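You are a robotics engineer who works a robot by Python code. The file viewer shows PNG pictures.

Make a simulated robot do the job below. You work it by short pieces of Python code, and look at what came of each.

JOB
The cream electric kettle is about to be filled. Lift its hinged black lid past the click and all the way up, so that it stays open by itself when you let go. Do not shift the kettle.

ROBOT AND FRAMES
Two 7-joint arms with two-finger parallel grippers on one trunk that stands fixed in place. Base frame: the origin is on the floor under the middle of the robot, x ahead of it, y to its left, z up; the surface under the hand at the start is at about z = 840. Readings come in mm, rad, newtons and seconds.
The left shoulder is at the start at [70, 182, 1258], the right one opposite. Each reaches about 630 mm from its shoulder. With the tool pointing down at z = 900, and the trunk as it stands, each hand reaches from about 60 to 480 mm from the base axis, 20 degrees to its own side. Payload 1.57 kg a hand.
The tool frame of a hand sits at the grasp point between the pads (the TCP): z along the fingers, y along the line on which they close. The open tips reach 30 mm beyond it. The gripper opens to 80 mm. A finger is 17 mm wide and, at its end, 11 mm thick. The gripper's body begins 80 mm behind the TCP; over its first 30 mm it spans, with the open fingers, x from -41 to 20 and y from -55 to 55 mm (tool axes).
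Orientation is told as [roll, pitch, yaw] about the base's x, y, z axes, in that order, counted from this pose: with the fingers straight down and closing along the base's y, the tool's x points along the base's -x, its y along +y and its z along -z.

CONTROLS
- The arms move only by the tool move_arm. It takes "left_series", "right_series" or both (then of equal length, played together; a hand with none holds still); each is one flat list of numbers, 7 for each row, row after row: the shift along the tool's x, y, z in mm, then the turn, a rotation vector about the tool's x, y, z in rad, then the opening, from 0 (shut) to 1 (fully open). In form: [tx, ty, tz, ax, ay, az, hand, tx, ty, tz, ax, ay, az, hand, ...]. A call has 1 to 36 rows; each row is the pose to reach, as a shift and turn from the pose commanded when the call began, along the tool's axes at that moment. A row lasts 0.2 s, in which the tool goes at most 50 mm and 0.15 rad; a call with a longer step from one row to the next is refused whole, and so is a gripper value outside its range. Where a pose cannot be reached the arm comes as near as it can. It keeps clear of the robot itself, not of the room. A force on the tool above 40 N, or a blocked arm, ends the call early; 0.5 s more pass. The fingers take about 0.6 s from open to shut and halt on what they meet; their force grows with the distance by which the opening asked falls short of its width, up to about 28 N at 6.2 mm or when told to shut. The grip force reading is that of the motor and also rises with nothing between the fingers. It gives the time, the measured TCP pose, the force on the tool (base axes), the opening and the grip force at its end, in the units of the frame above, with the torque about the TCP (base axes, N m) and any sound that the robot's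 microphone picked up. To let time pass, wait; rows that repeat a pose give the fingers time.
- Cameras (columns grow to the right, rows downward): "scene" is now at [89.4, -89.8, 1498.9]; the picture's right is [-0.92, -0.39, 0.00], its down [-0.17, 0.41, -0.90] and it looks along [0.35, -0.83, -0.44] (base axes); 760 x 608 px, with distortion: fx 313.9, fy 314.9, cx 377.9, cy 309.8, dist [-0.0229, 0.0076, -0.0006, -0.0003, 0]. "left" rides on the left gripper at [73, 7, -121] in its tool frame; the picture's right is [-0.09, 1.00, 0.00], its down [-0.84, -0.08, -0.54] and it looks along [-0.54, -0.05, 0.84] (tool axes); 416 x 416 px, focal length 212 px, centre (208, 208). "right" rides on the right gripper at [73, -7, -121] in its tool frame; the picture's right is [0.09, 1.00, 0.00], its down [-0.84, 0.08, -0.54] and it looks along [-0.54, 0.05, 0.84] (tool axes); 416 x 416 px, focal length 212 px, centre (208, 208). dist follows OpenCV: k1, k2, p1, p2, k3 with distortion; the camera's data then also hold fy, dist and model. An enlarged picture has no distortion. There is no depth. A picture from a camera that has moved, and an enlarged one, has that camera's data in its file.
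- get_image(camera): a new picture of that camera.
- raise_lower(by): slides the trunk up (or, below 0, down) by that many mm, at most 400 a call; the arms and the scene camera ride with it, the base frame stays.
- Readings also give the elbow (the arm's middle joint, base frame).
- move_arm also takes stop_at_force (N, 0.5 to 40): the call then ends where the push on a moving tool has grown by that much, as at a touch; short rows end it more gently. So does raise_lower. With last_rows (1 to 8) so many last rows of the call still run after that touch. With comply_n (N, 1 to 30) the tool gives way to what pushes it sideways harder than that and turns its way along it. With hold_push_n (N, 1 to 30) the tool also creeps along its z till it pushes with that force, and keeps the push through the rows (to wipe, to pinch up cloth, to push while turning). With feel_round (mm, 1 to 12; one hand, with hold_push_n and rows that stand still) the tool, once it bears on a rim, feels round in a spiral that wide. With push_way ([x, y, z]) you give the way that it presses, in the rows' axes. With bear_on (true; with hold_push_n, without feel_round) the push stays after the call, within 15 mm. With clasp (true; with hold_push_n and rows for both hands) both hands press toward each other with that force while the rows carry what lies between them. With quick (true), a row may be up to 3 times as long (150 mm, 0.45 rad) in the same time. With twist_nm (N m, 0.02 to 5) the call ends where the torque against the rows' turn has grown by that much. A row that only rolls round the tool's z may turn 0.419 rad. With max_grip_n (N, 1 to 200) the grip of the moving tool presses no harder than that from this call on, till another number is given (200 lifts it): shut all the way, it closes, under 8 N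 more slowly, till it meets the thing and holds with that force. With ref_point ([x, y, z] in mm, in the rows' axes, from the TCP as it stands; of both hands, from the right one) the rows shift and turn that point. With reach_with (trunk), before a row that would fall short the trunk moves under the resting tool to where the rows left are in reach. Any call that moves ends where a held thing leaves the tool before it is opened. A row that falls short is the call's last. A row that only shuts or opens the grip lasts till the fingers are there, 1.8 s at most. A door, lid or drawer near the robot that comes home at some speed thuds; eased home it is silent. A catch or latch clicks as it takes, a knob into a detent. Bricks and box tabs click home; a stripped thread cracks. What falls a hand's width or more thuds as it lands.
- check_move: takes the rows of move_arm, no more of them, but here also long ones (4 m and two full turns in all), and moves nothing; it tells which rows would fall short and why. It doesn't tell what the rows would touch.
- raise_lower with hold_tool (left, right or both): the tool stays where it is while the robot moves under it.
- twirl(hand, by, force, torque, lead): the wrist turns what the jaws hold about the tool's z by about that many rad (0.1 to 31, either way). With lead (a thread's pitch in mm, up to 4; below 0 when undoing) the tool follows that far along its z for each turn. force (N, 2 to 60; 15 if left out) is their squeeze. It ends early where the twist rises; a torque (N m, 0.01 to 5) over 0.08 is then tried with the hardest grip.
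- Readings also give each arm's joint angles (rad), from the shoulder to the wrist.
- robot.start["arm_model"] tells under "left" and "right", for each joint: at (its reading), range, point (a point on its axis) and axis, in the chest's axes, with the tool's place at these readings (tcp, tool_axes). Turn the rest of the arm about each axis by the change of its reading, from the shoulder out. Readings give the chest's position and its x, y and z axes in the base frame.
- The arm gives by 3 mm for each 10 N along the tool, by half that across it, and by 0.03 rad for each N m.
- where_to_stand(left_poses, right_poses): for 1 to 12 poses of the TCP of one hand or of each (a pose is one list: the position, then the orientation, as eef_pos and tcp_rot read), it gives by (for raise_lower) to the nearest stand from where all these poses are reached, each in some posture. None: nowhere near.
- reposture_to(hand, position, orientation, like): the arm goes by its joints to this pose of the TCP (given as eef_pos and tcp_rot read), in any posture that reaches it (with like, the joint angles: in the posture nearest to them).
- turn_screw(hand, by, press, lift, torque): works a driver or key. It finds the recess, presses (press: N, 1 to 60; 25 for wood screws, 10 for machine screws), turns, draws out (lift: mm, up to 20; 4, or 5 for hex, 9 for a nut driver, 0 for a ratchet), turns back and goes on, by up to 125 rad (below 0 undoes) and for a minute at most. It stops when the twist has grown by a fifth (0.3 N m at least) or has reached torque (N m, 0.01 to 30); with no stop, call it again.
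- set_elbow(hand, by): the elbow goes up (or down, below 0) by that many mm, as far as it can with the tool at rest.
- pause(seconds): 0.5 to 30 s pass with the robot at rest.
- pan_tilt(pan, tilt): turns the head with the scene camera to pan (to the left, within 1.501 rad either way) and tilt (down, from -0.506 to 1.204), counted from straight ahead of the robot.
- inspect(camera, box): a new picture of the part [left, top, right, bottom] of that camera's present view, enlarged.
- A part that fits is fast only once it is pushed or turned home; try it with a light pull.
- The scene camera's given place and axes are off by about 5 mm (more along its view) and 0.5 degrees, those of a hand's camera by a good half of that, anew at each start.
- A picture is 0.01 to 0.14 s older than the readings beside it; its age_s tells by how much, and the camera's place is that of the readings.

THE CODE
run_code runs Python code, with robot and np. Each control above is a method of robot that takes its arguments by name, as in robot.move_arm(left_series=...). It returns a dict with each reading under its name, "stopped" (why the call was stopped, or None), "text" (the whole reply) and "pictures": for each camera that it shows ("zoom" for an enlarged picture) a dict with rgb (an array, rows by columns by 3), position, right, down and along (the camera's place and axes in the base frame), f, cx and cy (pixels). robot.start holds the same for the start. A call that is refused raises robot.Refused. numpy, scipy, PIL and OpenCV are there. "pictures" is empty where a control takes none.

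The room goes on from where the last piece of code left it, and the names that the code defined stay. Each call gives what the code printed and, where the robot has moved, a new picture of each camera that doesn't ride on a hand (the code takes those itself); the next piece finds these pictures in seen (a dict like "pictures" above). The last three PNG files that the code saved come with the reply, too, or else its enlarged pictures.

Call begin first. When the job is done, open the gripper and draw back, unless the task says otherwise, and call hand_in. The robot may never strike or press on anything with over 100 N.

Request:
begin()

```text
The code runs in /workdir/runs/start0.
time_s: 0.0
left_eef_pos: [378.7, -23.8, 1240.2]
left_tcp_rot: [0.002, 0.002, 0.0]
left_contact_force: [0.0, -0.2, -0.4]
left_moment: [-0.01, -0.01, -0.01]
left_opening: 80.2
left_grip_force: 0.0
left_joint angles: [2.098, -0.239, -1.463, 0.567, -1.257, 1.979, -2.241]
left_elbow: [249.4, 109.9, 1364.5]
right_eef_pos: [168.1, -222.7, 1316.9]
right_tcp_rot: [0.002, 0.002, 0.0]
right_contact_force: [-0.2, 0.1, -0.4]
right_moment: [0.03, 0.02, 0.02]
right_opening: 79.9
right_grip_force: 0.1
right_joint angles: [0.389, 2.409, 0.536, 1.854, -0.386, 2.011, -2.487]
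right_elbow: [23.3, -319.7, 1421.0]
trunk travel left (down, up): [-895.0, 45.0]
chest position: [2.8, -1.2, 1258.6]
chest axes: [[1.0, 0.0002, -0.0016], [-0.0002, 1.0, 0.0016], [0.0016, -0.0016, 1.0]]
head pan, tilt: [-1.171, 0.457]
at 0 s; pictures: scene
```

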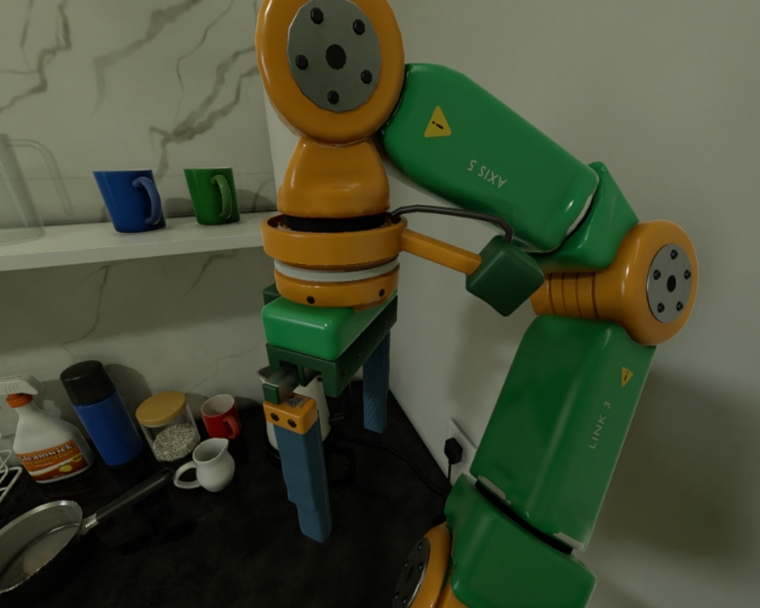

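```python
from PIL import Image
print(robot.start.keys())
print(robot.start['arm_model'])
def save(p,name,scale=1):
    im=Image.fromarray(np.asarray(p['rgb']).astype(np.uint8))
    if scale!=1: im=im.resize((int(im.width*scale),int(im.height*scale)),Image.LANCZOS)
    im.save(name)
for c in ['left','right']:
    r=robot.get_image(camera=c)
    p=r['pictures'][c]
    print({k:v for k,v in p.items() if k!='rgb'})
    save(p,c+'.png',2)
```

```text
dict_keys(['stopped', 'text', 'time_s', 'left_eef_pos', 'left_tcp_rot', 'left_contact_force', 'left_moment', 'left_opening', 'left_grip_force', 'left_joint angles', 'left_elbow', 'right_eef_pos', 'right_tcp_rot', 'right_contact_force', 'right_moment', 'right_opening', 'right_grip_force', 'right_joint angles', 'right_elbow', 'trunk travel left (down, up)', 'chest position', 'chest axes', 'head pan, tilt', 'pictures', 'arm_model'])
{'left': {'at': [2.09719, -0.23981, -1.46293, 0.56706, -1.25664, 1.97938, -2.24048], 'range': [[-1.15192, 2.96706], [-0.40143, 2.56563], [-2.56563, 2.56563], [0.03491, 2.51327], [-2.86234, 2.86234], [-2.00713, 2.00713], [-3.00197, 3.00197]], 'point': [[67.9, 131.7, -0.3], [67.9, 184.0, -0.4], [122.9, 168.5, 31.7], [245.4, 110.6, 106.0], [297.1, 79.7, 138.2], [375.1, -18.8, 193.0], [375.2, -18.9, 138.0]], 'axis': [[0.0, -1.0, 0.0016], [-0.5038, 0.0013, 0.8638], [-0.8391, 0.2368, -0.4897], [0.4788, -0.106, -0.8715], [-0.569, 0.7185, -0.4], [0.7838, 0.621, 0.0005], [-0.0022, 0.0019, 1.0]], 'slides': [False, False, False, False, False, False, False], 'tcp': [375.6, -19.2, -17.0], 'tool_axes': [[-1.0, -0.0004, -0.0022], [-0.0004, 1.0, -0.0019], [0.0022, -0.0019, -1.0]]}, 'right': {'at': [0.38851, 2.40768, 0.53617, 1.85302, -0.38537, 2.0101, -2.48762], 'range': [[-1.15192, 2.96706], [-0.40143, 2.56563], [-2.56563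, 2.56563], [0.03491, 2.51327], [-2.86234, 2.86234], [-2.00713, 2.00713], [-3.00197, 3.00197]], 'point': [[67.9, -127.8, 0.1], [67.9, -180.1, 0.2], [49.4, -223.9, 45.3], [21.2, -317.6, 164.8], [65.5, -294.0, 211.1], [163.8, -218.4, 269.4], [164.0, -218.5, 214.4]], 'axis': [[0.0, -1.0, 0.0016], [-0.9249, -0.0006, -0.3803], [-0.2824, -0.6687, 0.6878], [-0.6914, 0.6389, 0.3373], [0.7173, 0.5515, 0.4258], [-0.6084, 0.7936, -0.0031], [0.0023, -0.0021, -1.0]], 'slides': [False, False, False, False, False, False, False], 'tcp': [164.3, -218.9, 59.4], 'tool_axes': [[-1.0, -0.0001, -0.0023], [-0.0001, 1.0, -0.0021], [0.0023, -0.0021, -1.0]]}}
{'position': array([ 305.4,  -16.8, 1361.6]), 'right': array([0.0926, 0.9957, 0.001 ]), 'down': array([ 0.8369, -0.0783,  0.5418]), 'along': array([ 0.5396, -0.0494, -0.8405]), 'f': 212.1, 'cx': 208.0, 'cy': 208.0, 'age_s': 0.028}
{'position': array([  96.1, -230.2, 1438.8]), 'right': array([-9.200e-02,  9.957e-01, -7.000e-04]), 'down': array([0.8371, 0.0777, 0.5415]), 'along': array([ 0.5393,  0.0491, -0.8408]), 'f': 212.1, 'cx': 208.0, 'cy': 208.0, 'age_s': 0.031}
at 0 s; pictures: left.png, right.png
```

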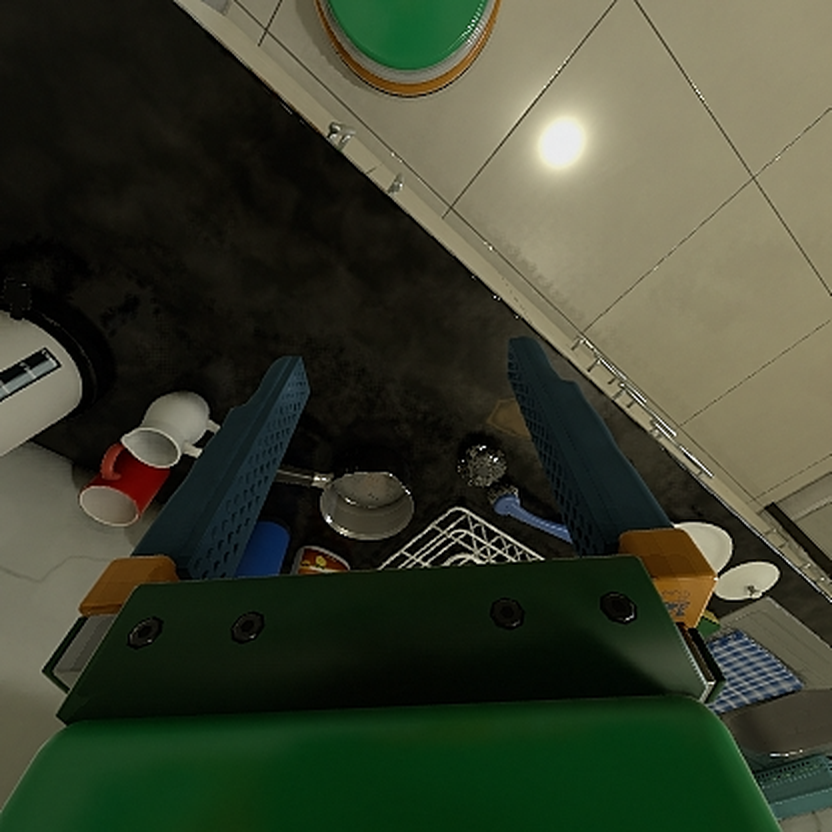

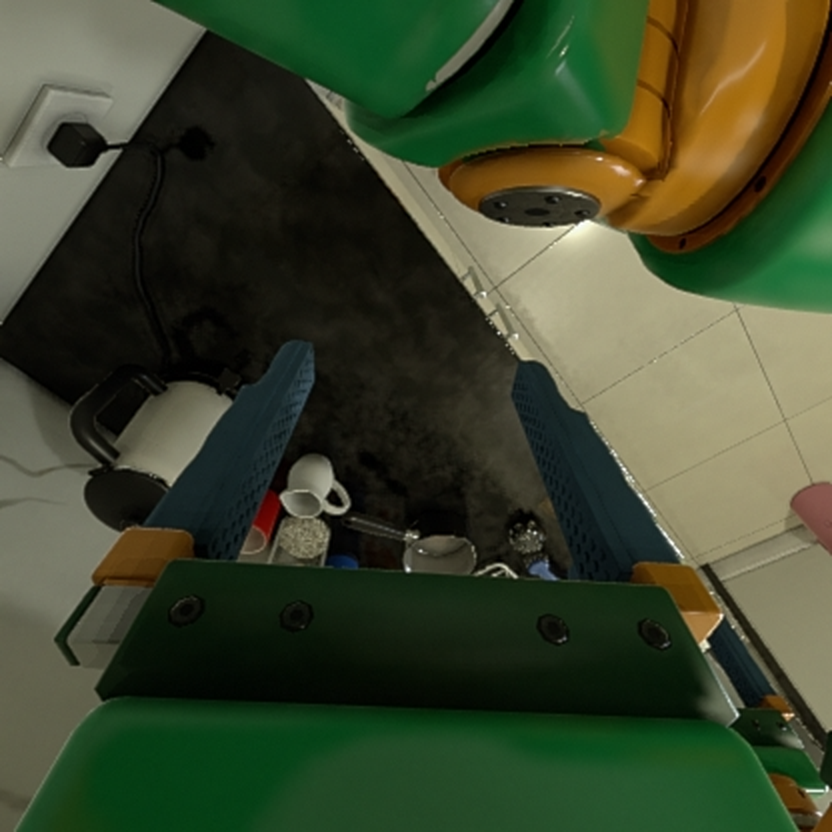

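```python
from scipy.spatial.transform import Rotation as Rot
import cv2
R0=np.diag([-1.,1,-1])
def rpy2R(rpy): return Rot.from_euler('xyz',rpy).as_matrix()@R0
def R2rpy(R): return Rot.from_matrix(R@R0.T).as_euler('xyz')
def ray(p,u,v):
    f=p['f']; fy=p.get('fy',f)
    if p.get('dist') is not None and np.any(p['dist']):
        K=np.array([[f,0,p['cx']],[0,fy,p['cy']],[0,0,1.]])
        x,y=cv2.undistortPoints(np.array([[[u,v]]],float),K,np.array(p['dist'],float))[0,0]
    else: x,y=(u-p['cx'])/f,(v-p['cy'])/fy
    d=np.array(p['along'])+x*np.array(p['right'])+y*np.array(p['down'])
    return np.array(p['position'],float),d/np.linalg.norm(d)
def onz(p,u,v,z):
    o,d=ray(p,u,v); return o+d*(z-o[2])/d[2]
def proj(p,P):
    P=np.atleast_2d(P)-np.array(p['position'])
    c=np.stack([P@np.array(p['right']),P@np.array(p['down']),P@np.array(p['along'])],1)
    f=p['f']; fy=p.get('fy',f)
    K=np.array([[f,0,p['cx']],[0,fy,p['cy']],[0,0,1.]])
    d=np.array(p['dist'],float) if p.get('dist') is not None else np.zeros(5)
    return cv2.projectPoints(c,np.zeros(3),np.zeros(3),K,d)[0][:,0]
def tri(obs):
    A=np.zeros((3,3));b=np.zeros(3);rs=[]
    for p,u,v in obs:
        o,d=ray(p,u,v);M=np.eye(3)-np.outer(d,d);A+=M;b+=M@o;rs.append((o,M))
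    X=np.linalg.solve(A,b)
    return X,[round(float(np.linalg.norm(M@(X-o))),1) for o,M in rs]
np.set_printoptions(precision=3,suppress=True)
pR0=robot.get_image(camera='right')['pictures']['right']
pL0=robot.get_image(camera='left')['pictures']['left']
pS0=robot.start['pictures']['scene']
print({k:v for k,v in pS0.items() if k!='rgb'})
for n,(u,v) in dict(edge1=(305,80),edge2=(520,360),wall1=(205,32),wall2=(0,325),back1=(0,358),back2=(70,405)).items():
    print(n,onz(pR0,u/2,v/2,840))
print('corner',onz(pS0,390,390,840),onz(pS0,447,487,840))
print(onz(pR0,62,250,1050),onz(pR0,100,195,840))
r=robot.inspect(camera='scene',box=[220,330,400,490])
r=robot.inspect(camera='right',box=[20,165,150,295])
```

```text
{'position': array([  89.4,  -89.8, 1498.9]), 'right': array([-0.921, -0.389,  0.001]), 'down': array([-0.174,  0.409, -0.896]), 'along': array([ 0.348, -0.826, -0.444]), 'f': 313.9, 'cx': 377.9, 'cy': 309.8, 'fy': 314.9, 'dist': array([-0.023,  0.008, -0.001, -0.   ,  0.   ]), 'model': 'radial', 'age_s': 0.026}
edge1 [  49.086 -358.961  840.   ]
edge2 [362.693 -44.51  840.   ]
wall1 [  18.379 -462.633  840.   ]
wall2 [ 377.846 -821.326  840.   ]
back1 [ 433.486 -844.606  840.   ]
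back2 [ 511.505 -766.468  840.   ]
corner [ 352.396 -810.898  840.   ] [ 120.735 -560.114  840.   ]
[ 503.622 -559.503 1050.   ] [ 462.686 -547.318  840.   ]
at 0 s; pictures: 006_zoom.png, 007_zoom.png
```

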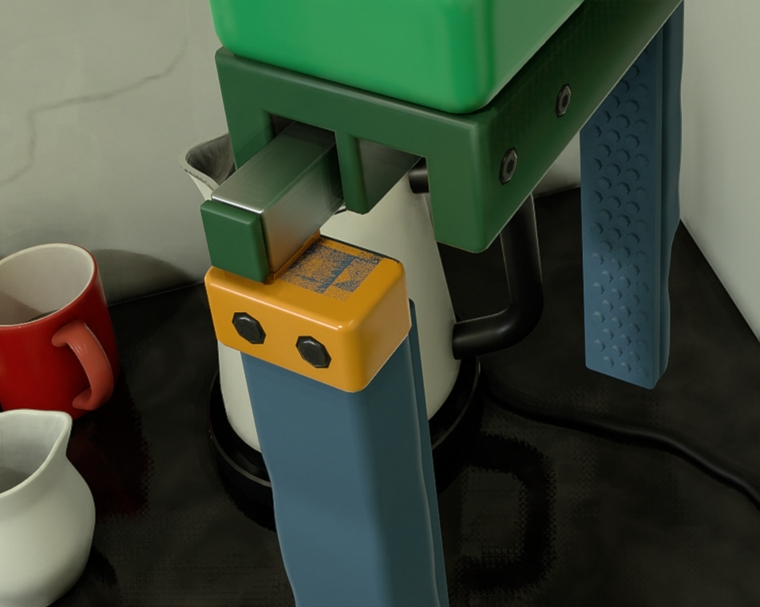

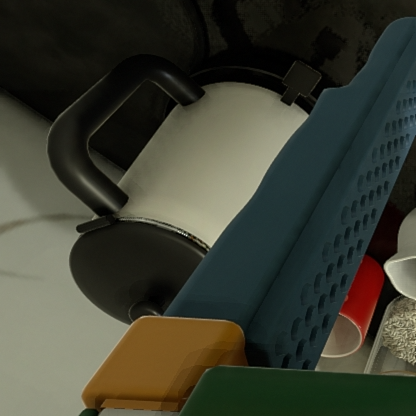

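```python
state={'last':robot.start}
def cur(h='right'):
    r=state['last']; return np.array(r[h+'_eef_pos'],float), rpy2R(r[h+'_tcp_rot'])
cmd={h:cur(h) for h in ['left','right']}
grip={'left':1.0,'right':1.0}
def rows_to(h,way,step=35,astep=0.1,start=None):
    # way: list of (pos,R,open)
    p0,Rr=start if start is not None else cur(h)
    rows=[];pp,RR,gg=p0,Rr,grip[h]
    for p,R,g in way:
        p=np.array(p,float)
        rv=Rot.from_matrix(RR.T@R).as_rotvec()
        n=max(1,int(np.ceil(np.linalg.norm(p-pp)/step)),int(np.ceil(np.linalg.norm(rv)/astep)))
        for i in range(1,n+1):
            t=i/n; q=pp+(p-pp)*t; Q=RR@Rot.from_rotvec(rv*t).as_matrix()
            rows+=list(Rr.T@(q-p0))+list(Rot.from_matrix(Rr.T@Q).as_rotvec())+[g]
        pp,RR,gg=p,R,g
    return [float(x) for x in rows]
def show(r,h='right'):
    print('stopped',r['stopped'],'| pos',r[h+'_eef_pos'],'rot',r[h+'_tcp_rot'],'F',r[h+'_contact_force'],'M',r[h+'_moment'],'open',r[h+'_opening'],'gf',r[h+'_grip_force'],'\n elbow',r[h+'_elbow'],'q',r[h+'_joint angles'],'chest',r['chest position'])
def go(h,way,step=35,astep=0.1,quiet=False,**kw):
    rows=rows_to(h,way,step,astep)
    r=robot.move_arm(**{h+'_series':rows},**kw)
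    state['last']=r; grip[h]=way[-1][2]
    if not quiet: show(r,h)
    return r
def chk(h,way,step=35,astep=0.1):
    r=robot.check_move(**{h+'_series':rows_to(h,way,step,astep)})
    print(r['text']); return r
def Rdir(yaw,tilt,roll=0):
    # fingers tilted from straight down by tilt toward heading yaw; roll about tool z
    return Rot.from_euler('z',yaw,degrees=True).as_matrix()@Rot.from_euler('y',-tilt,degrees=True).as_matrix()@R0@Rot.from_euler('z',roll,degrees=True).as_matrix()
print(Rdir(-45,40))
chk('right',[([300,-330,1200],Rdir(-45,35),1)])
chk('right',[([330,-330,1150],Rdir(-45,45),1)])
```

```text
[[-0.542  0.707  0.455]
 [ 0.542  0.707 -0.455]
 [-0.643  0.    -0.766]]
every row is in reach
right hand would fall short: row 9, 10, 11 (row 9: joint 4 at its end (1 is at the shoulder); short by 12.0 mm and 0.052 rad; the last pose is in reach with the trunk moved by -50.0 mm; with reach_with the robot looks for a place from which the rows are in reach)
at 0 s; pictures: scene
```

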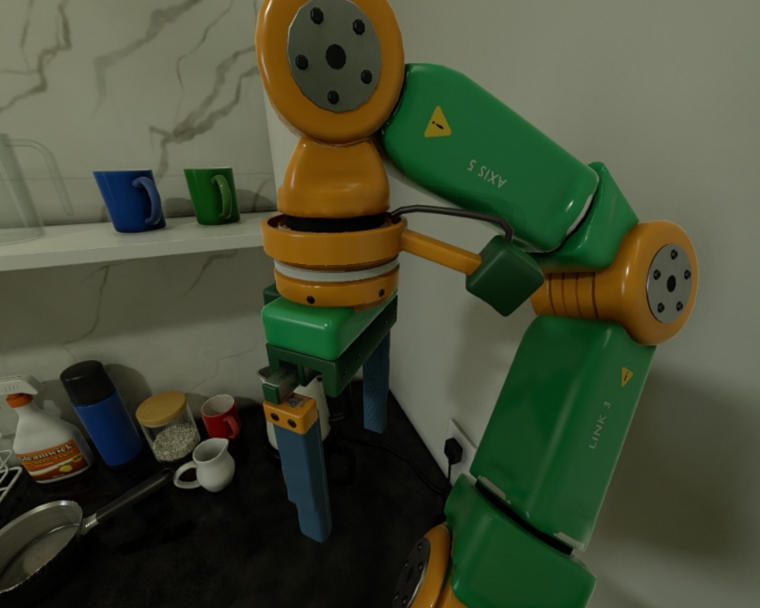

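```python
def wall(p): return (p[0]+p[1]+443)/2**.5
def depth(p): return (p[0]-p[1])/2**.5
r=go('right',[([230,-255,1290],Rdir(-18,12),1)]); print(wall(r['right_elbow']))
if wall(r['right_elbow'])>90:
    r=go('right',[([290,-300,1260],Rdir(-35,25),1)]); print(wall(r['right_elbow']))
if wall(r['right_elbow'])>90:
    r=go('right',[([340,-360,1220],Rdir(-48,38),1)]); print(wall(r['right_elbow']))
pR1=robot.get_image(camera='right')['pictures']['right']; save(pR1,'right.png',2)
```

```text
stopped None | pos [228.1, -254.7, 1290.1] rot [0.003, -0.208, -0.313] F [0.8, -0.3, 0.2] M [-0.03, 0.02, 0.02] open 79.9 gf 0.1 
 elbow [26.8, -332.2, 1409.0] q [0.41, 2.339, 0.4, 1.965, -0.668, 1.773, -2.283] chest [2.9, -1.2, 1258.6]
97.29789309126895
stopped None | pos [292.2, -299.8, 1260.6] rot [-0.001, -0.44, -0.607] F [-1.6, -0.1, 0.1] M [0.0, -0.04, -0.03] open 79.9 gf 0.0 
 elbow [38.8, -339.1, 1407.5] q [0.342, 2.311, 0.269, 2.091, -1.031, 1.517, -1.995] chest [3.3, -3.1, 1258.4]
100.90413767532031
stopped None | pos [340.3, -359.1, 1219.4] rot [0.0, -0.661, -0.841] F [-1.5, -0.8, 0.6] M [-0.04, 0.0, 0.0] open 79.9 gf 0.0 
 elbow [63.8, -341.5, 1409.6] q [0.176, 2.311, 0.084, 2.176, -1.482, 1.278, -1.641] chest [3.8, -3.4, 1258.4]
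116.8847509301363
at 5 s; pictures: scene, right.png
```

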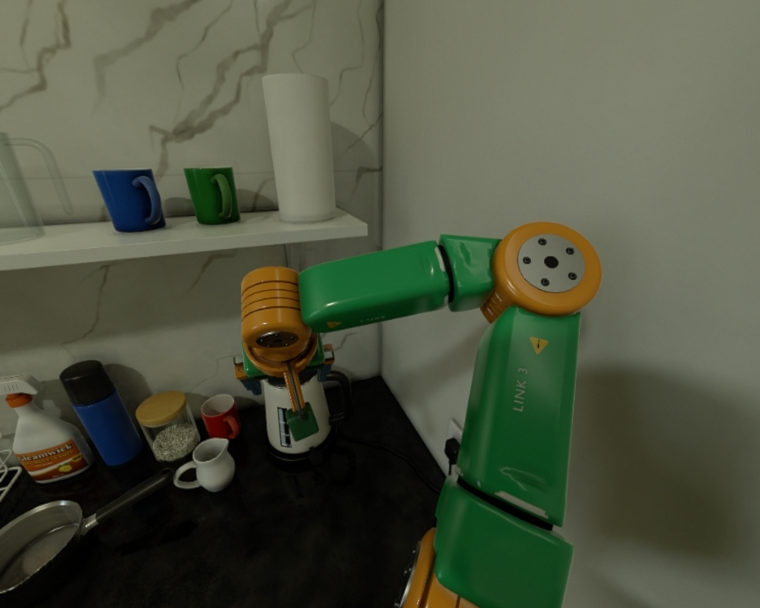

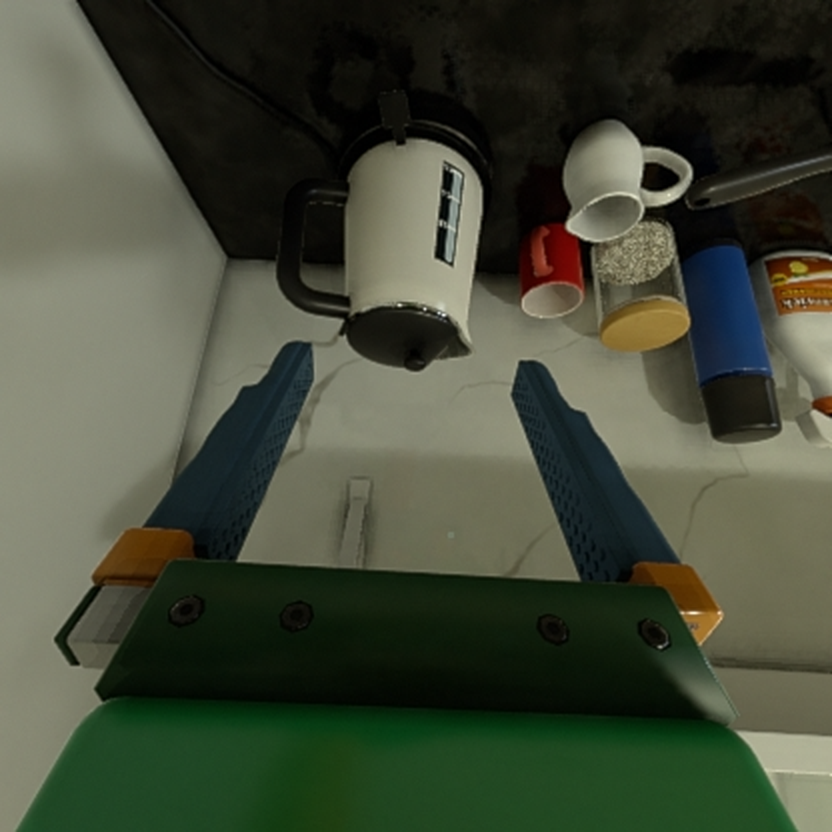

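```python
def zoom(cam,box,name=None,rot=False,scale=2):
    r=robot.inspect(camera=cam,box=[int(b) for b in box]); p=r['pictures']['zoom']
    if name: save(p,name,scale)
    return p
z1=zoom('right',[155,115,255,215],'z1.png')
z1b=zoom('right',[125,35,285,195],'z1b.png')
pS1=seen['scene']
zS1=zoom('scene',[230,340,380,480],'zs1.png',scale=1)
```

```text
at 5 s; pictures: z1.png, z1b.png, zs1.png
```

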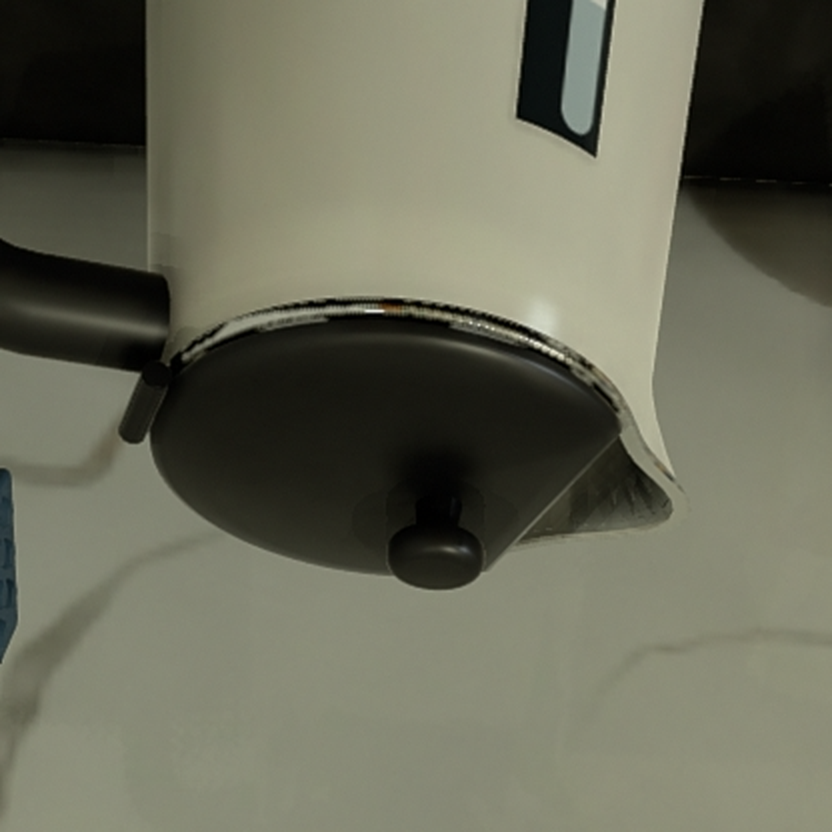

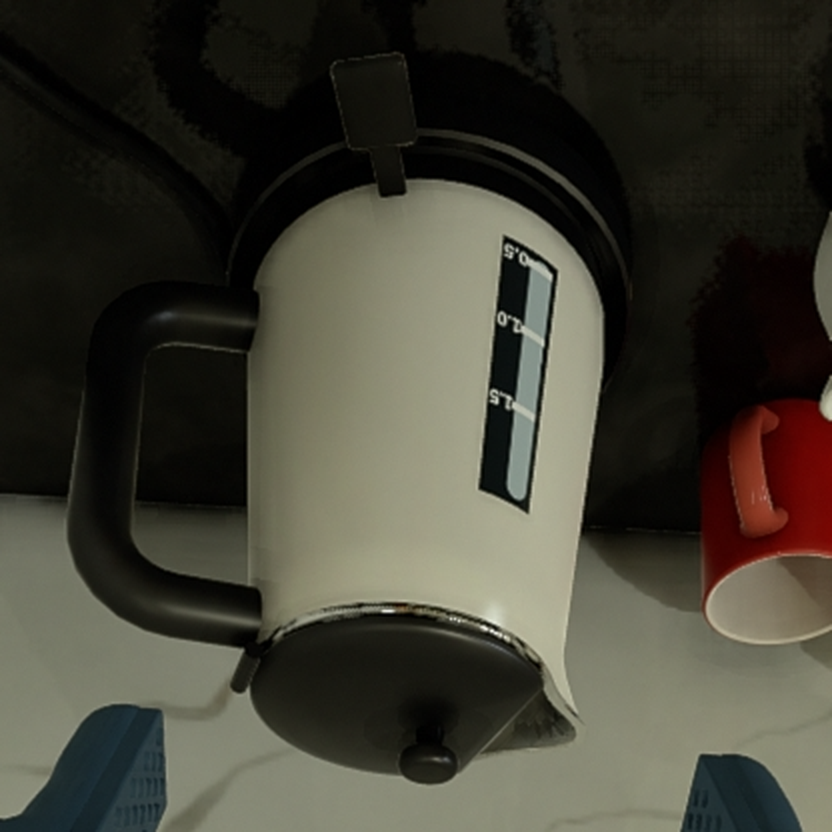

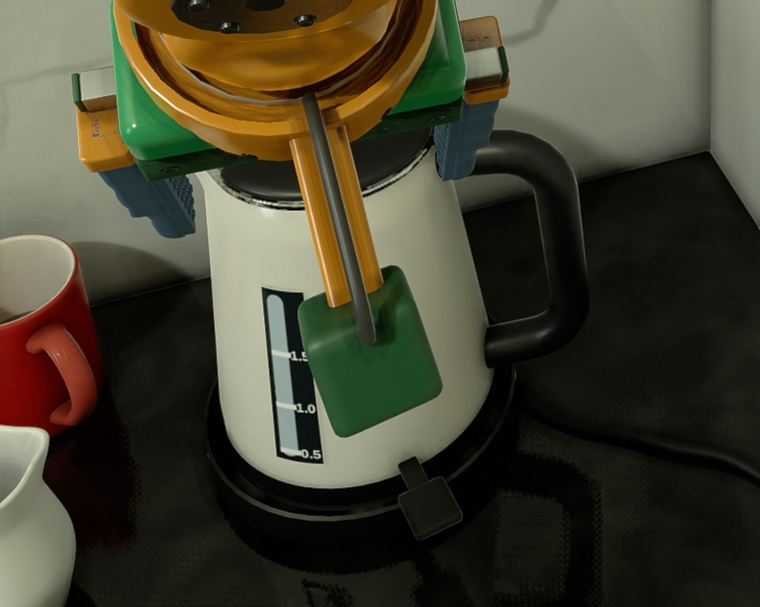

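```python
chk('right',[([460,-350,1220],Rdir(-75,35),1)])
r=go('right',[([460,-350,1220],Rdir(-75,35),1)]); print(wall(r['right_elbow']))
pR2=robot.get_image(camera='right')['pictures']['right']; save(pR2,'right.png',2)
c=proj(pR2,[500,-560,1050])[0]; print(c)
z2=zoom('right',[c[0]-50,c[1]-50,c[0]+50,c[1]+50],'z2.png')
zS2=zoom('scene',[240,335,360,431],'zs2.png',scale=1)
```

```text
every row is in reach
stopped None | pos [459.6, -350.4, 1221.7] rot [0.001, -0.617, -1.314] F [0.7, -0.6, -0.1] M [0.05, 0.0, -0.02] open 79.9 gf 0.2 
 elbow [233.3, -287.4, 1363.0] q [-0.935, 2.55, 1.019, 1.096, -1.665, 1.723, -1.522] chest [3.9, -2.6, 1259.0]
274.99382720344835
[196.78  161.983]
at 6 s; pictures: scene, right.png, z2.png, zs2.png
```

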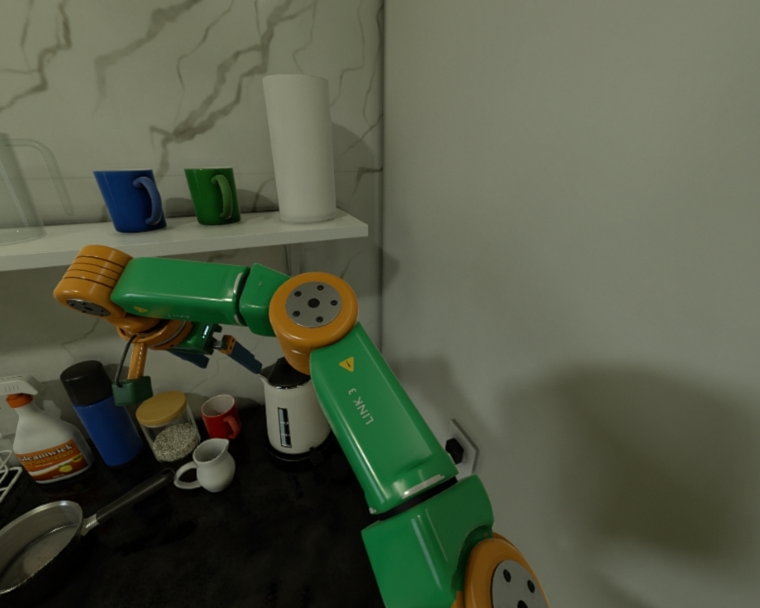

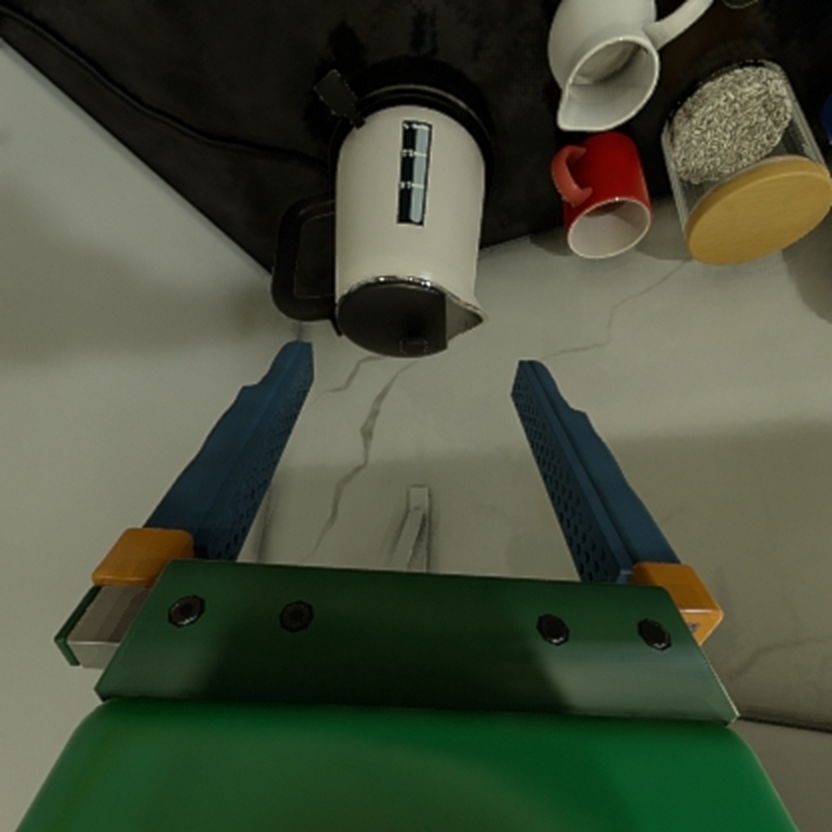

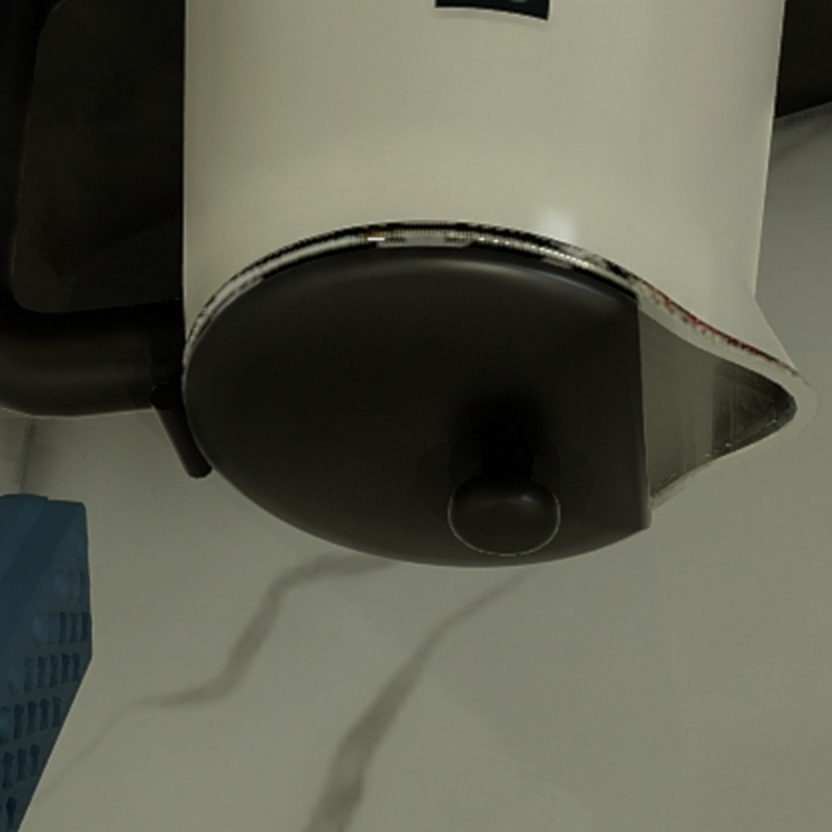

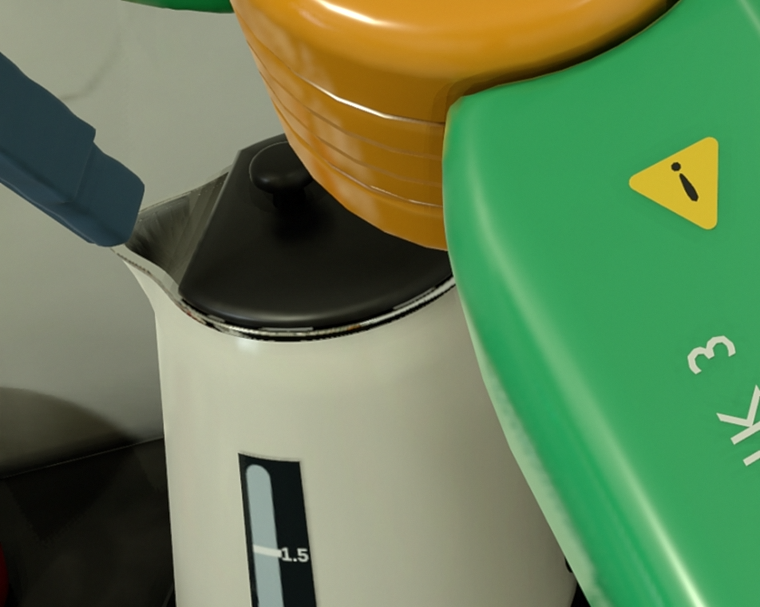

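```python
def h2(p,u,v): return (p,(u+.5)/2-.5,(v+.5)/2-.5)
pts={
'knob':[h2(z1,436,555),h2(z2,504,514)],
'hnear':[h2(z1,156,374),h2(z2,163,397)],
'hfar':[h2(z1,132,432),h2(z2,199,467)],
'spout':[h2(z1,688,512),h2(z2,818,402)],
'cutnear':[h2(z1,621,430),h2(z2,638,297)],
'cutfar':[h2(z1,487,571),h2(z2,650,527)],
'gauge1':[h2(z1,517,118),h2(z2,436,7)],
'gauge2':[h2(z1,597,157),h2(z2,549,20)],
}
X={}
for k,o in pts.items():
    X[k],e=tri(o); print(k,X[k],e)
print('with scene',tri(pts['knob']+[(zS2,282,168)]),tri(pts['gauge1']+[(zS2,300,462)]),tri(pts['gauge2']+[(zS2,238,454)]))
for a,b in [('hnear','hfar'),('cutnear','cutfar')]:
    d=X[b]-X[a]; print(np.degrees(np.arctan2(d[1],d[0])),np.linalg.norm(d))
d=X['spout']-(X['hnear']+X['hfar'])/2; print(np.degrees(np.arctan2(d[1],d[0]))-90)
# shelf: back corner on the back wall x-y=1278
o,d=ray(pS1,338,208); t=(1278-(o[0]-o[1]))/(d[0]-d[1]); B=o+t*d; print('shelf back',B)
print('shelf front',onz(pS1,367,224,B[2]),depth(onz(pS1,367,224,B[2])),onz(pS1,0,258,B[2]),depth(onz(pS1,0,258,B[2])))
print('knob depth',depth(X['knob']))
print('knob dia',96/2/z1['f']*np.linalg.norm(X['knob']-z1['position']),112/2/z2['f']*np.linalg.norm(X['knob']-z2['position']))
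```

```text
knob [ 514.298 -539.021 1080.959] [0.7, 0.7]
hnear [ 441.765 -557.771 1059.282] [0.7, 0.7]
hfar [ 453.704 -582.606 1059.253] [0.6, 0.6]
spout [ 573.558 -509.066 1054.788] [1.3, 1.3]
cutnear [ 523.898 -490.211 1058.734] [0.7, 0.7]
cutfar [ 557.86  -563.494 1060.461] [0.3, 0.3]
gauge1 [ 477.602 -484.857 1005.519] [0.6, 0.6]
gauge2 [ 499.474 -480.166 1004.854] [0.7, 0.7]
with scene (array([ 515.532, -543.879, 1078.308]), [2.7, 0.4, 2.8]) (array([ 478.236, -489.225, 1001.262]), [3.0, 0.5, 3.2]) (array([ 500.142, -483.796, 1001.374]), [2.7, 0.6, 2.9])
-64.32438159884096 27.555672252161006
-65.13503412382906 80.78897500822904
-64.09024700691738
shelf back [ 490.895 -787.105 1379.733]
shelf front [ 344.102 -637.649 1379.733] 694.2032234259354 [ 690.649 -257.046 1379.733] 670.1217963070158
knob depth 744.8088040479968
knob dia 23.181439737685483 24.194890562186938
at 6 s; pictures: none, as the robot has not moved
```

```python
from scipy.optimize import least_squares
AM=robot.start['arm_model']['right']
qa=np.array(AM['at']);PT=np.array(AM['point']);AX=np.array(AM['axis']);AX/=np.linalg.norm(AX,axis=1)[:,None];RG=np.array(AM['range'])
def fk(q,chest):
    R=np.eye(3);t=np.zeros(3);P=[]
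    for i in range(7):
        P.append(R@PT[i]+t+chest)
        Ri=Rot.from_rotvec(AX[i]*(q[i]-qa[i])).as_matrix()
        t=R@(PT[i]-Ri@PT[i])+t;R=R@Ri
    return R@np.array(AM['tcp'])+t+chest,R@np.array(AM['tool_axes']).T,np.array(P)
r=state['last']; p,R,P=fk(r['right_joint angles'],np.array(r['chest position'])); print(p,R2rpy(R),P[3],r['right_eef_pos'])
def ik(p,R,chest,q0,w=0.5):
    def res(q):
        a,B,_=fk(q,chest); return np.r_[a-p,200*Rot.from_matrix(R.T@B).as_rotvec(),w*(q-q0)]
    s=least_squares(res,np.clip(q0,RG[:,0]+.03,RG[:,1]-.03),bounds=(RG[:,0]+.02,RG[:,1]-.02),max_nfev=60)
    return s.x,np.linalg.norm(s.fun[:6])
H=(X['hnear']+X['hfar'])/2; hd=-64.4
hv=np.array([np.cos(np.radians(hd)),np.sin(np.radians(hd)),0]); uv=np.array([-hv[1],hv[0],0]); K=X['knob']
def arc(p,R,th):
    Q=Rot.from_rotvec(hv*np.radians(th)).as_matrix(); return H+Q@(p-H),Q@R
for roll in [0,180]:
    poses=[]
    for th in [0,30,60,90,115]:
        p,R=arc(K-10*hv,Rdir(hd,90,roll),th); poses.append([float(x) for x in np.r_[p,R2rpy(R)]])
    print(roll,robot.where_to_stand(right_poses=poses)['text'])
rng=np.random.default_rng(0)
for roll in [0,180]:
  for dz in [-100,-200]:
    chest=np.array([3,-2,1258.6+dz]); n=0
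    for k in range(8):
        q0=np.array(r['right_joint angles']) if k==0 else rng.uniform(RG[:,0],RG[:,1])
        q,e=ik(K-10*hv,Rdir(hd,90,roll),chest,q0)
        if e>1: continue
        qs=q.copy(); emax=0
        for th in [30,60,90,115]:
            q,e=ik(*arc(K-10*hv,Rdir(hd,90,roll),th),chest,q); emax=max(emax,e)
        print(roll,dz,k,qs.round(2),q.round(2),round(emax,1),fk(qs,chest)[2][3].round(),fk(q,chest)[2][3].round())
```

```text
[ 457.232 -349.508 1225.226] [ 0.008 -0.622 -1.319] [ 233.059 -288.46  1364.05 ] [459.6, -350.4, 1221.7]
solution.py:74: UserWarning: Gimbal lock detected. Setting third angle to zero since it is not possible to uniquely determine all angles.
0 by: -100.0
180 by: -100.0
0 -100 3 [ 1.3  -0.06  1.47  0.99 -0.1   0.2  -1.19] [ 1.74  0.01  1.94  1.63  0.48 -0.58 -0.29] 0.0 [ 283. -192. 1102.] [ 287. -205. 1187.]
0 -100 4 [ 1.05  0.04  0.95  0.99 -1.9  -0.37  1.09] [ 1.04  0.01  1.19  1.63 -0.28 -0.48  1.33] 0.0 [ 266. -209. 1063.] [ 263. -206. 1055.]
0 -100 5 [ 1.65  0.04  2.2   0.99 -1.55  0.52 -0.42] [ 2.28  0.44  2.55  1.63 -2.64  0.97  1.92] 0.0 [ 289. -209. 1163.] [ 228. -287. 1270.]
0 -100 6 [ 0.97  0.11  0.73  0.99 -1.63 -0.49  1.03] [ 0.98  0.04  1.13  1.63 -0.35 -0.5   1.47] 0.0 [ 258. -222. 1051.] [ 257. -211. 1046.]
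0 -200 0 [-1.01  2.4   0.5   1.08 -2.59  1.14 -1.21] [-0.16  1.92  0.07  1.62 -2.84  1.19  0.55] 0.0 [ 224. -322. 1132.] [ 105. -387. 1130.]
0 -200 1 [ 1.94  0.88 -2.17  1.08 -2.84  1.23 -1.41] [ 2.68  1.35 -2.55  1.55 -2.84  1.26  0.29] 13.7 [ 218. -339. 1103.] [ 114. -393. 1104.]
0 -200 3 [ 1.22  0.09  0.74  1.08  1.77  0.58 -2.61] [ 1.46  0.02  1.19  1.62  2.6   0.6  -1.96] 0.0 [ 279. -218. 1000.] [ 288. -207. 1042.]
0 -200 4 [ 1.21  0.82 -0.72  1.08 -0.37 -1.21  1.18] [ 0.74  0.78  0.32  1.62 -0.35 -1.16  2.46] 0.0 [ 227. -332. 1019.] [ 188. -341.  962.]
0 -200 5 [ 1.68  0.94 -1.67  1.08  0.07 -1.26  1.54] [ 0.64  1.24 -0.09  1.62 -0.08 -1.27  2.98] 0.0 [ 217. -345. 1074.] [ 133. -388. 1014.]
0 -200 6 [ 1.62 -0.09  1.55  1.08 -2.84 -0.14  1.23] [ 2.4   0.16  2.22  1.62 -2.63  0.56  2.07] 0.0 [ 290. -185. 1071.] [ 224. -233. 1208.]
0 -200 7 [ 1.85 -0.05  1.98  1.08  1.92 -0.27  2.37] [2.32 0.07 1.93 1.58 2.84 0.37 2.98] 32.7 [ 284. -193. 1111.] [ 235. -218. 1200.]
180 -100 1 [ 1.36 -0.06  1.59  0.99  2.63 -0.22 -0.89] [1.03 0.02 1.18 1.63 2.84 0.48 1.36] 0.0 [ 285. -192. 1113.] [ 262. -207. 1053.]
180 -100 2 [ 1.57 -0.01  2.03  0.99  1.79 -0.42 -0.44] [ 2.25  0.41  2.51  1.63  0.52 -0.94  1.97] 0.0 [ 289. -201. 1149.] [ 234. -280. 1268.]
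180 -100 5 [ 0.94  0.75 -0.65  0.99  2.57  1.12  1.46] [0.36 0.66 0.42 1.63 2.63 0.96 2.75] 0.0 [ 217. -322. 1074.] [ 149. -324. 1011.]
180 -100 6 [0.86 0.29 0.35 0.99 1.87 0.72 1.08] [0.84 0.12 0.98 1.63 2.68 0.57 1.78] 0.0 [ 241. -253. 1040.] [ 239. -226. 1025.]
180 -200 0 [-1.13  2.29  0.83  1.08 -2.77  1.21  1.79] [ 1.12  1.48 -0.65  1.58 -2.84  1.23  2.98] 32.8 [ 219. -335. 1112.] [ 108. -398. 1061.]
180 -200 1 [ 1.68 -0.09  1.65  1.08 -0.2   0.14  1.65] [ 2.24  0.05  2.05  1.62  0.37 -0.47  2.44] 0.0 [ 289. -185. 1080.] [ 247. -214. 1186.]
180 -200 2 [ 1.4  -0.04  1.13  1.08  1.39  0.34  0.53] [ 1.6  -0.03  1.35  1.62  2.68  0.52  0.91] 0.0 [ 288. -194. 1031.] [ 290. -198. 1071.]
180 -200 3 [ 1.78 -0.07  1.84  1.08 -0.93  0.2   2.21] [ 2.04 -0.02  1.82  1.62  0.08 -0.42  2.98] 0.0 [ 287. -188. 1098.] [ 269. -199. 1153.]
180 -200 4 [ 1.73 -0.08  1.74  1.08 -0.63  0.16  1.99] [ 2.1  -0.01  1.89  1.62  0.18 -0.43  2.81] 0.0 [ 288. -186. 1089.] [ 263. -202. 1164.]
180 -200 5 [ 1.83 -0.05  1.94  1.08  1.99 -0.25 -0.8 ] [ 1.76 -0.05  1.52  1.62  2.84  0.45  0.55] 0.0 [ 285. -191. 1107.] [ 286. -193. 1102.]
180 -200 6 [-1.05  2.35  0.62  1.08 -2.66  1.17  1.88] [ 1.12  1.48 -0.65  1.58 -2.84  1.23  2.98] 32.8 [ 221. -328. 1124.] [ 108. -398. 1061.]
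180 -200 7 [ 1.94  0.89 -2.17  1.08 -2.84  1.23  1.73] [ 1.13  1.48 -0.66  1.58 -2.84  1.23  2.98] 32.8 [ 218. -339. 1103.] [ 108. -398. 1061.]
at 6 s; pictures: scene
```

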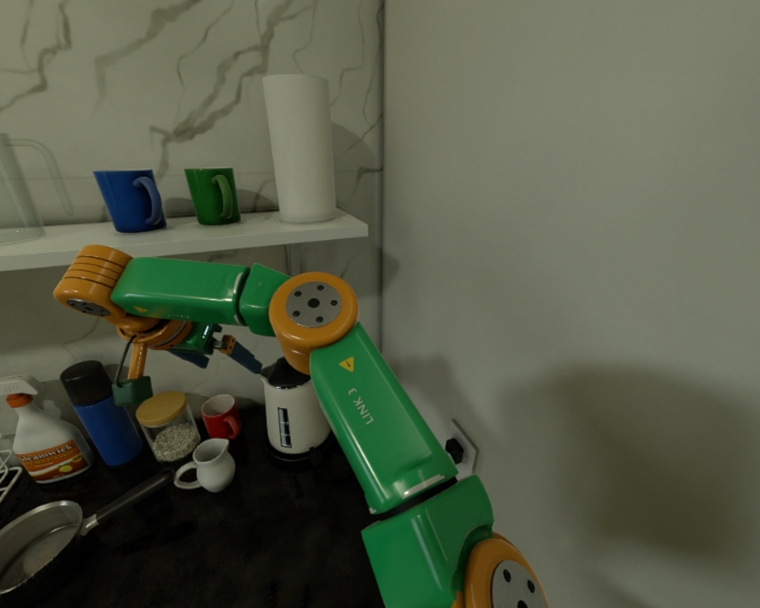

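```python
import warnings; warnings.filterwarnings('ignore')
qn=np.array(state['last']['right_joint angles'])
for dz in [-120,-150,-180]:
    chest=np.array([3,-2,1258.6+dz])
    q=np.array([1.0,0.8,-0.5,1.08,-0.37,-1.1,-1.96])
    for lab,(p,R) in [('pre',(K-90*hv+[0,0,10],Rdir(hd,90,180)))]+[(th,arc(K-10*hv,Rdir(hd,90,180),th)) for th in [0,30,60,90,115]]:
        q,e=ik(p,R,chest,q); print(dz,lab,q.round(2),round(e,1),fk(q,chest)[2][3].round())
chest=np.array([3,-2,1258.6])
pv=np.array([450,-410,1280.]); Rv=Rdir(hd,80,180)
qt,e=ik(pv,Rv,chest,np.array([1.0,0.8,-0.5,1.4,-0.37,-1.1,-1.96])); print('target',qt,e)
for t in np.linspace(0,1,11):
    p,R,P=fk(qn+(qt-qn)*t,chest); tip=p+30*R[:,2]; cam=p+R@[73,-7,-121]
    print(round(t,1),'tip',tip.round(),'wall',round(wall(tip)),'dep',round(depth(tip)),'cam',cam.round(),'elb',P[3].round(),round(wall(P[3])),'wr',P[5].round())
```

```text
-120 pre [ 0.77  0.78 -0.55  1.57 -0.56 -1.53 -1.91] 0.0 [ 199. -327. 1035.]
-120 0 [ 0.95  0.75 -0.56  1.04 -0.58 -1.13 -1.78] 0.0 [ 219. -322. 1056.]
-120 30 [ 0.88  0.78 -0.37  1.21 -0.54 -1.15 -1.47] 0.0 [ 208. -331. 1054.]
-120 60 [ 0.74  0.81 -0.1   1.4  -0.51 -1.15 -1.14] 0.0 [ 191. -338. 1041.]
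-120 90 [ 0.57  0.73  0.23  1.56 -0.5  -1.07 -0.82] 0.0 [ 175. -332. 1017.]
-120 115 [ 0.47  0.6   0.47  1.65 -0.49 -0.96 -0.57] 0.0 [ 168. -314.  993.]
-150 pre [ 0.85  0.79 -0.54  1.59 -0.52 -1.55 -2.  ] 0.0 [ 206. -329. 1017.]
-150 0 [ 1.01  0.76 -0.55  1.07 -0.53 -1.15 -1.89] 0.0 [ 222. -324. 1037.]
-150 30 [ 0.97  0.78 -0.36  1.22 -0.51 -1.17 -1.57] 0.0 [ 215. -331. 1036.]
-150 60 [ 0.85  0.8  -0.1   1.4  -0.48 -1.17 -1.25] 0.0 [ 201. -337. 1024.]
-150 90 [ 0.69  0.73  0.22  1.56 -0.47 -1.11 -0.94] 0.0 [ 189. -332. 1000.]
-150 115 [ 0.59  0.6   0.48  1.65 -0.46 -1.01 -0.7 ] 0.0 [ 185. -315.  976.]
-180 pre [ 0.94  0.79 -0.53  1.59 -0.48 -1.57 -2.09] 0.0 [ 214. -329. 1000.]
-180 0 [ 1.09  0.76 -0.54  1.09 -0.49 -1.17 -1.98] 0.0 [ 227. -325. 1019.]
-180 30 [ 1.07  0.78 -0.36  1.2  -0.48 -1.18 -1.66] 0.0 [ 223. -329. 1020.]
-180 60 [ 0.97  0.79 -0.11  1.37 -0.46 -1.18 -1.35] 0.0 [ 212. -335. 1009.]
-180 90 [ 0.82  0.73  0.2   1.53 -0.44 -1.14 -1.04] 0.0 [ 203. -331.  986.]
-180 115 [ 0.72  0.61  0.46  1.64 -0.44 -1.06 -0.81] 0.0 [ 201. -316.  963.]
target [ 1.032  0.678 -0.489  1.787 -0.425 -1.901 -2.302] 0.002920596660409934
0.0 tip [ 461. -366. 1200.] wall 381 dep 585 cam [ 416. -225. 1281.] elb [ 232. -288. 1364.] 274 wr [ 424. -231. 1395.]
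0.1 tip [ 498. -389. 1226.] wall 391 dep 627 cam [ 414. -271. 1310.] elb [ 194. -323. 1373.] 222 wr [ 390. -298. 1419.]
0.2 tip [ 526. -404. 1268.] wall 399 dep 658 cam [ 405. -309. 1334.] elb [ 156. -353. 1367.] 173 wr [ 350. -357. 1424.]
0.3 tip [ 537. -420. 1324.] wall 396 dep 677 cam [ 393. -341. 1354.] elb [ 122. -377. 1346.] 133 wr [ 313. -404. 1409.]
0.4 tip [ 527. -446. 1385.] wall 371 dep 688 cam [ 380. -366. 1369.] elb [ 100. -393. 1314.] 106 wr [ 288. -435. 1377.]
0.5 tip [ 497. -484. 1431.] wall 323 dep 694 cam [ 370. -387. 1380.] elb [  92. -400. 1275.] 95 wr [ 279. -446. 1339.]
0.6 tip [ 459. -526. 1443.] wall 266 dep 697 cam [ 363. -403. 1383.] elb [ 100. -399. 1237.] 102 wr [ 288. -436. 1302.]
0.7 tip [ 433. -557. 1417.] wall 225 dep 700 cam [ 365. -409. 1379.] elb [ 122. -388. 1204.] 125 wr [ 310. -405. 1278.]
0.8 tip [ 429. -558. 1365.] wall 222 dep 698 cam [ 377. -398. 1372.] elb [ 155. -370. 1183.] 162 wr [ 337. -357. 1273.]
0.9 tip [ 446. -516. 1311.] wall 264 dep 680 cam [ 395. -366. 1368.] elb [ 194. -344. 1176.] 208 wr [ 357. -294. 1287.]
1.0 tip [ 463. -437. 1275.] wall 332 dep 636 cam [ 410. -311. 1373.] elb [ 233. -311. 1186.] 258 wr [ 361. -224. 1316.]
at 6 s; pictures: none, as the robot has not moved
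```

```python
for p,uvs in [(pR1,[(78,0),(150,138),(228,256)]),(pR2,[(0,35),(140,160),(268,272)])]:
    print([round(float(onz(p,u/2,v/2,840)[:2].sum())) for u,v in uvs])
print('corner',tri([(pR1,114,129),(pS1,382,375)]))
pv=np.array([440,-380,1300.]); Rv=Rdir(-58,80,180)
qt,e=ik(pv,Rv,chest,np.array([1.0,0.8,-0.5,1.4,-0.37,-1.1,-1.96])); print('target',qt,e)
def trace(qs,chest,n=6):
    for a,b in zip(qs[:-1],qs[1:]):
        for t in np.linspace(0,1,n+1):
            p,R,P=fk(a+(b-a)*t,chest); tip=p+30*R[:,2]; cam=p+R@[73,-7,-121]
            print(round(t,1),'tip',tip.round(),'dep',round(depth(tip)),'cam',cam.round(),'elb',P[3].round(),round(wall(P[3])),'wr',P[5].round())
        print()
pv=np.array([480,-370,1290.]); Rv=Rdir(-45,85,180)
qt,e=ik(pv,Rv,chest,np.array([1.0,0.8,-0.5,1.4,-0.37,-1.1,-1.96])); print('target',qt,e)
W1=np.array([-0.3,2.15,0.4,1.9,-1.4,0.9,-1.7])
W2=np.array([0.45,1.3,0.0,2.0,-0.8,-0.5,-2.0])
trace([qn,W1,W2,qt],chest,4)
```

```text
[-447, -461, -446]
[-451, -454, -453]
corner (array([ 436.86 , -946.715,  777.558]), [3.4, 3.4])
target [ 1.056  0.654 -0.459  1.958 -0.387 -1.987 -2.421] 0.00318490779144309
target [ 0.978  0.811 -0.531  1.976 -0.187 -1.703 -2.235] 0.0017675727224437641
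0.0 tip [ 461. -366. 1200.] dep 585 cam [ 416. -225. 1281.] elb [ 232. -288. 1364.] 274 wr [ 424. -231. 1395.]
0.2 tip [ 473. -367. 1204.] dep 594 cam [ 399. -238. 1283.] elb [ 207. -308. 1377.] 242 wr [ 399. -246. 1398.]
0.5 tip [ 476. -354. 1197.] dep 587 cam [ 376. -246. 1278.] elb [ 179. -327. 1383.] 209 wr [ 371. -262. 1392.]
0.8 tip [ 470. -326. 1181.] dep 563 cam [ 350. -245. 1267.] elb [ 153. -344. 1382.] 178 wr [ 343. -275. 1378.]
1.0 tip [ 456. -281. 1166.] dep 521 cam [ 322. -234. 1254.] elb [ 128. -360. 1374.] 149 wr [ 314. -281. 1359.]

0.0 tip [ 456. -281. 1166.] dep 521 cam [ 322. -234. 1254.] elb [ 128. -360. 1374.] 149 wr [ 314. -281. 1359.]
0.2 tip [ 486. -238. 1238.] dep 512 cam [ 326. -230. 1288.] elb [ 102. -383. 1341.] 114 wr [ 292. -317. 1356.]
0.5 tip [ 494. -232. 1343.] dep 513 cam [ 327. -234. 1332.] elb [  90. -397. 1299.] 96 wr [ 279. -338. 1343.]
0.8 tip [ 476. -271. 1439.] dep 528 cam [ 322. -249. 1376.] elb [  95. -400. 1255.] 98 wr [ 276. -343. 1327.]
1.0 tip [ 448. -339. 1489.] dep 557 cam [ 316. -273. 1409.] elb [ 117. -393. 1216.] 118 wr [ 282. -331. 1316.]

0.0 tip [ 448. -339. 1489.] dep 557 cam [ 316. -273. 1409.] elb [ 117. -393. 1216.] 118 wr [ 282. -331. 1316.]
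0.2 tip [ 454. -396. 1466.] dep 601 cam [ 330. -296. 1413.] elb [ 137. -383. 1199.] 140 wr [ 296. -315. 1305.]
0.5 tip [ 471. -428. 1415.] dep 636 cam [ 352. -310. 1406.] elb [ 161. -369. 1188.] 166 wr [ 311. -291. 1300.]
0.8 tip [ 491. -425. 1350.] dep 647 cam [ 379. -306. 1391.] elb [ 187. -352. 1184.] 196 wr [ 324. -259. 1301.]
1.0 tip [ 501. -391. 1287.] dep 631 cam [ 404. -284. 1373.] elb [ 213. -333. 1187.] 229 wr [ 332. -222. 1308.]
at 6 s; pictures: none, as the robot has not moved
```

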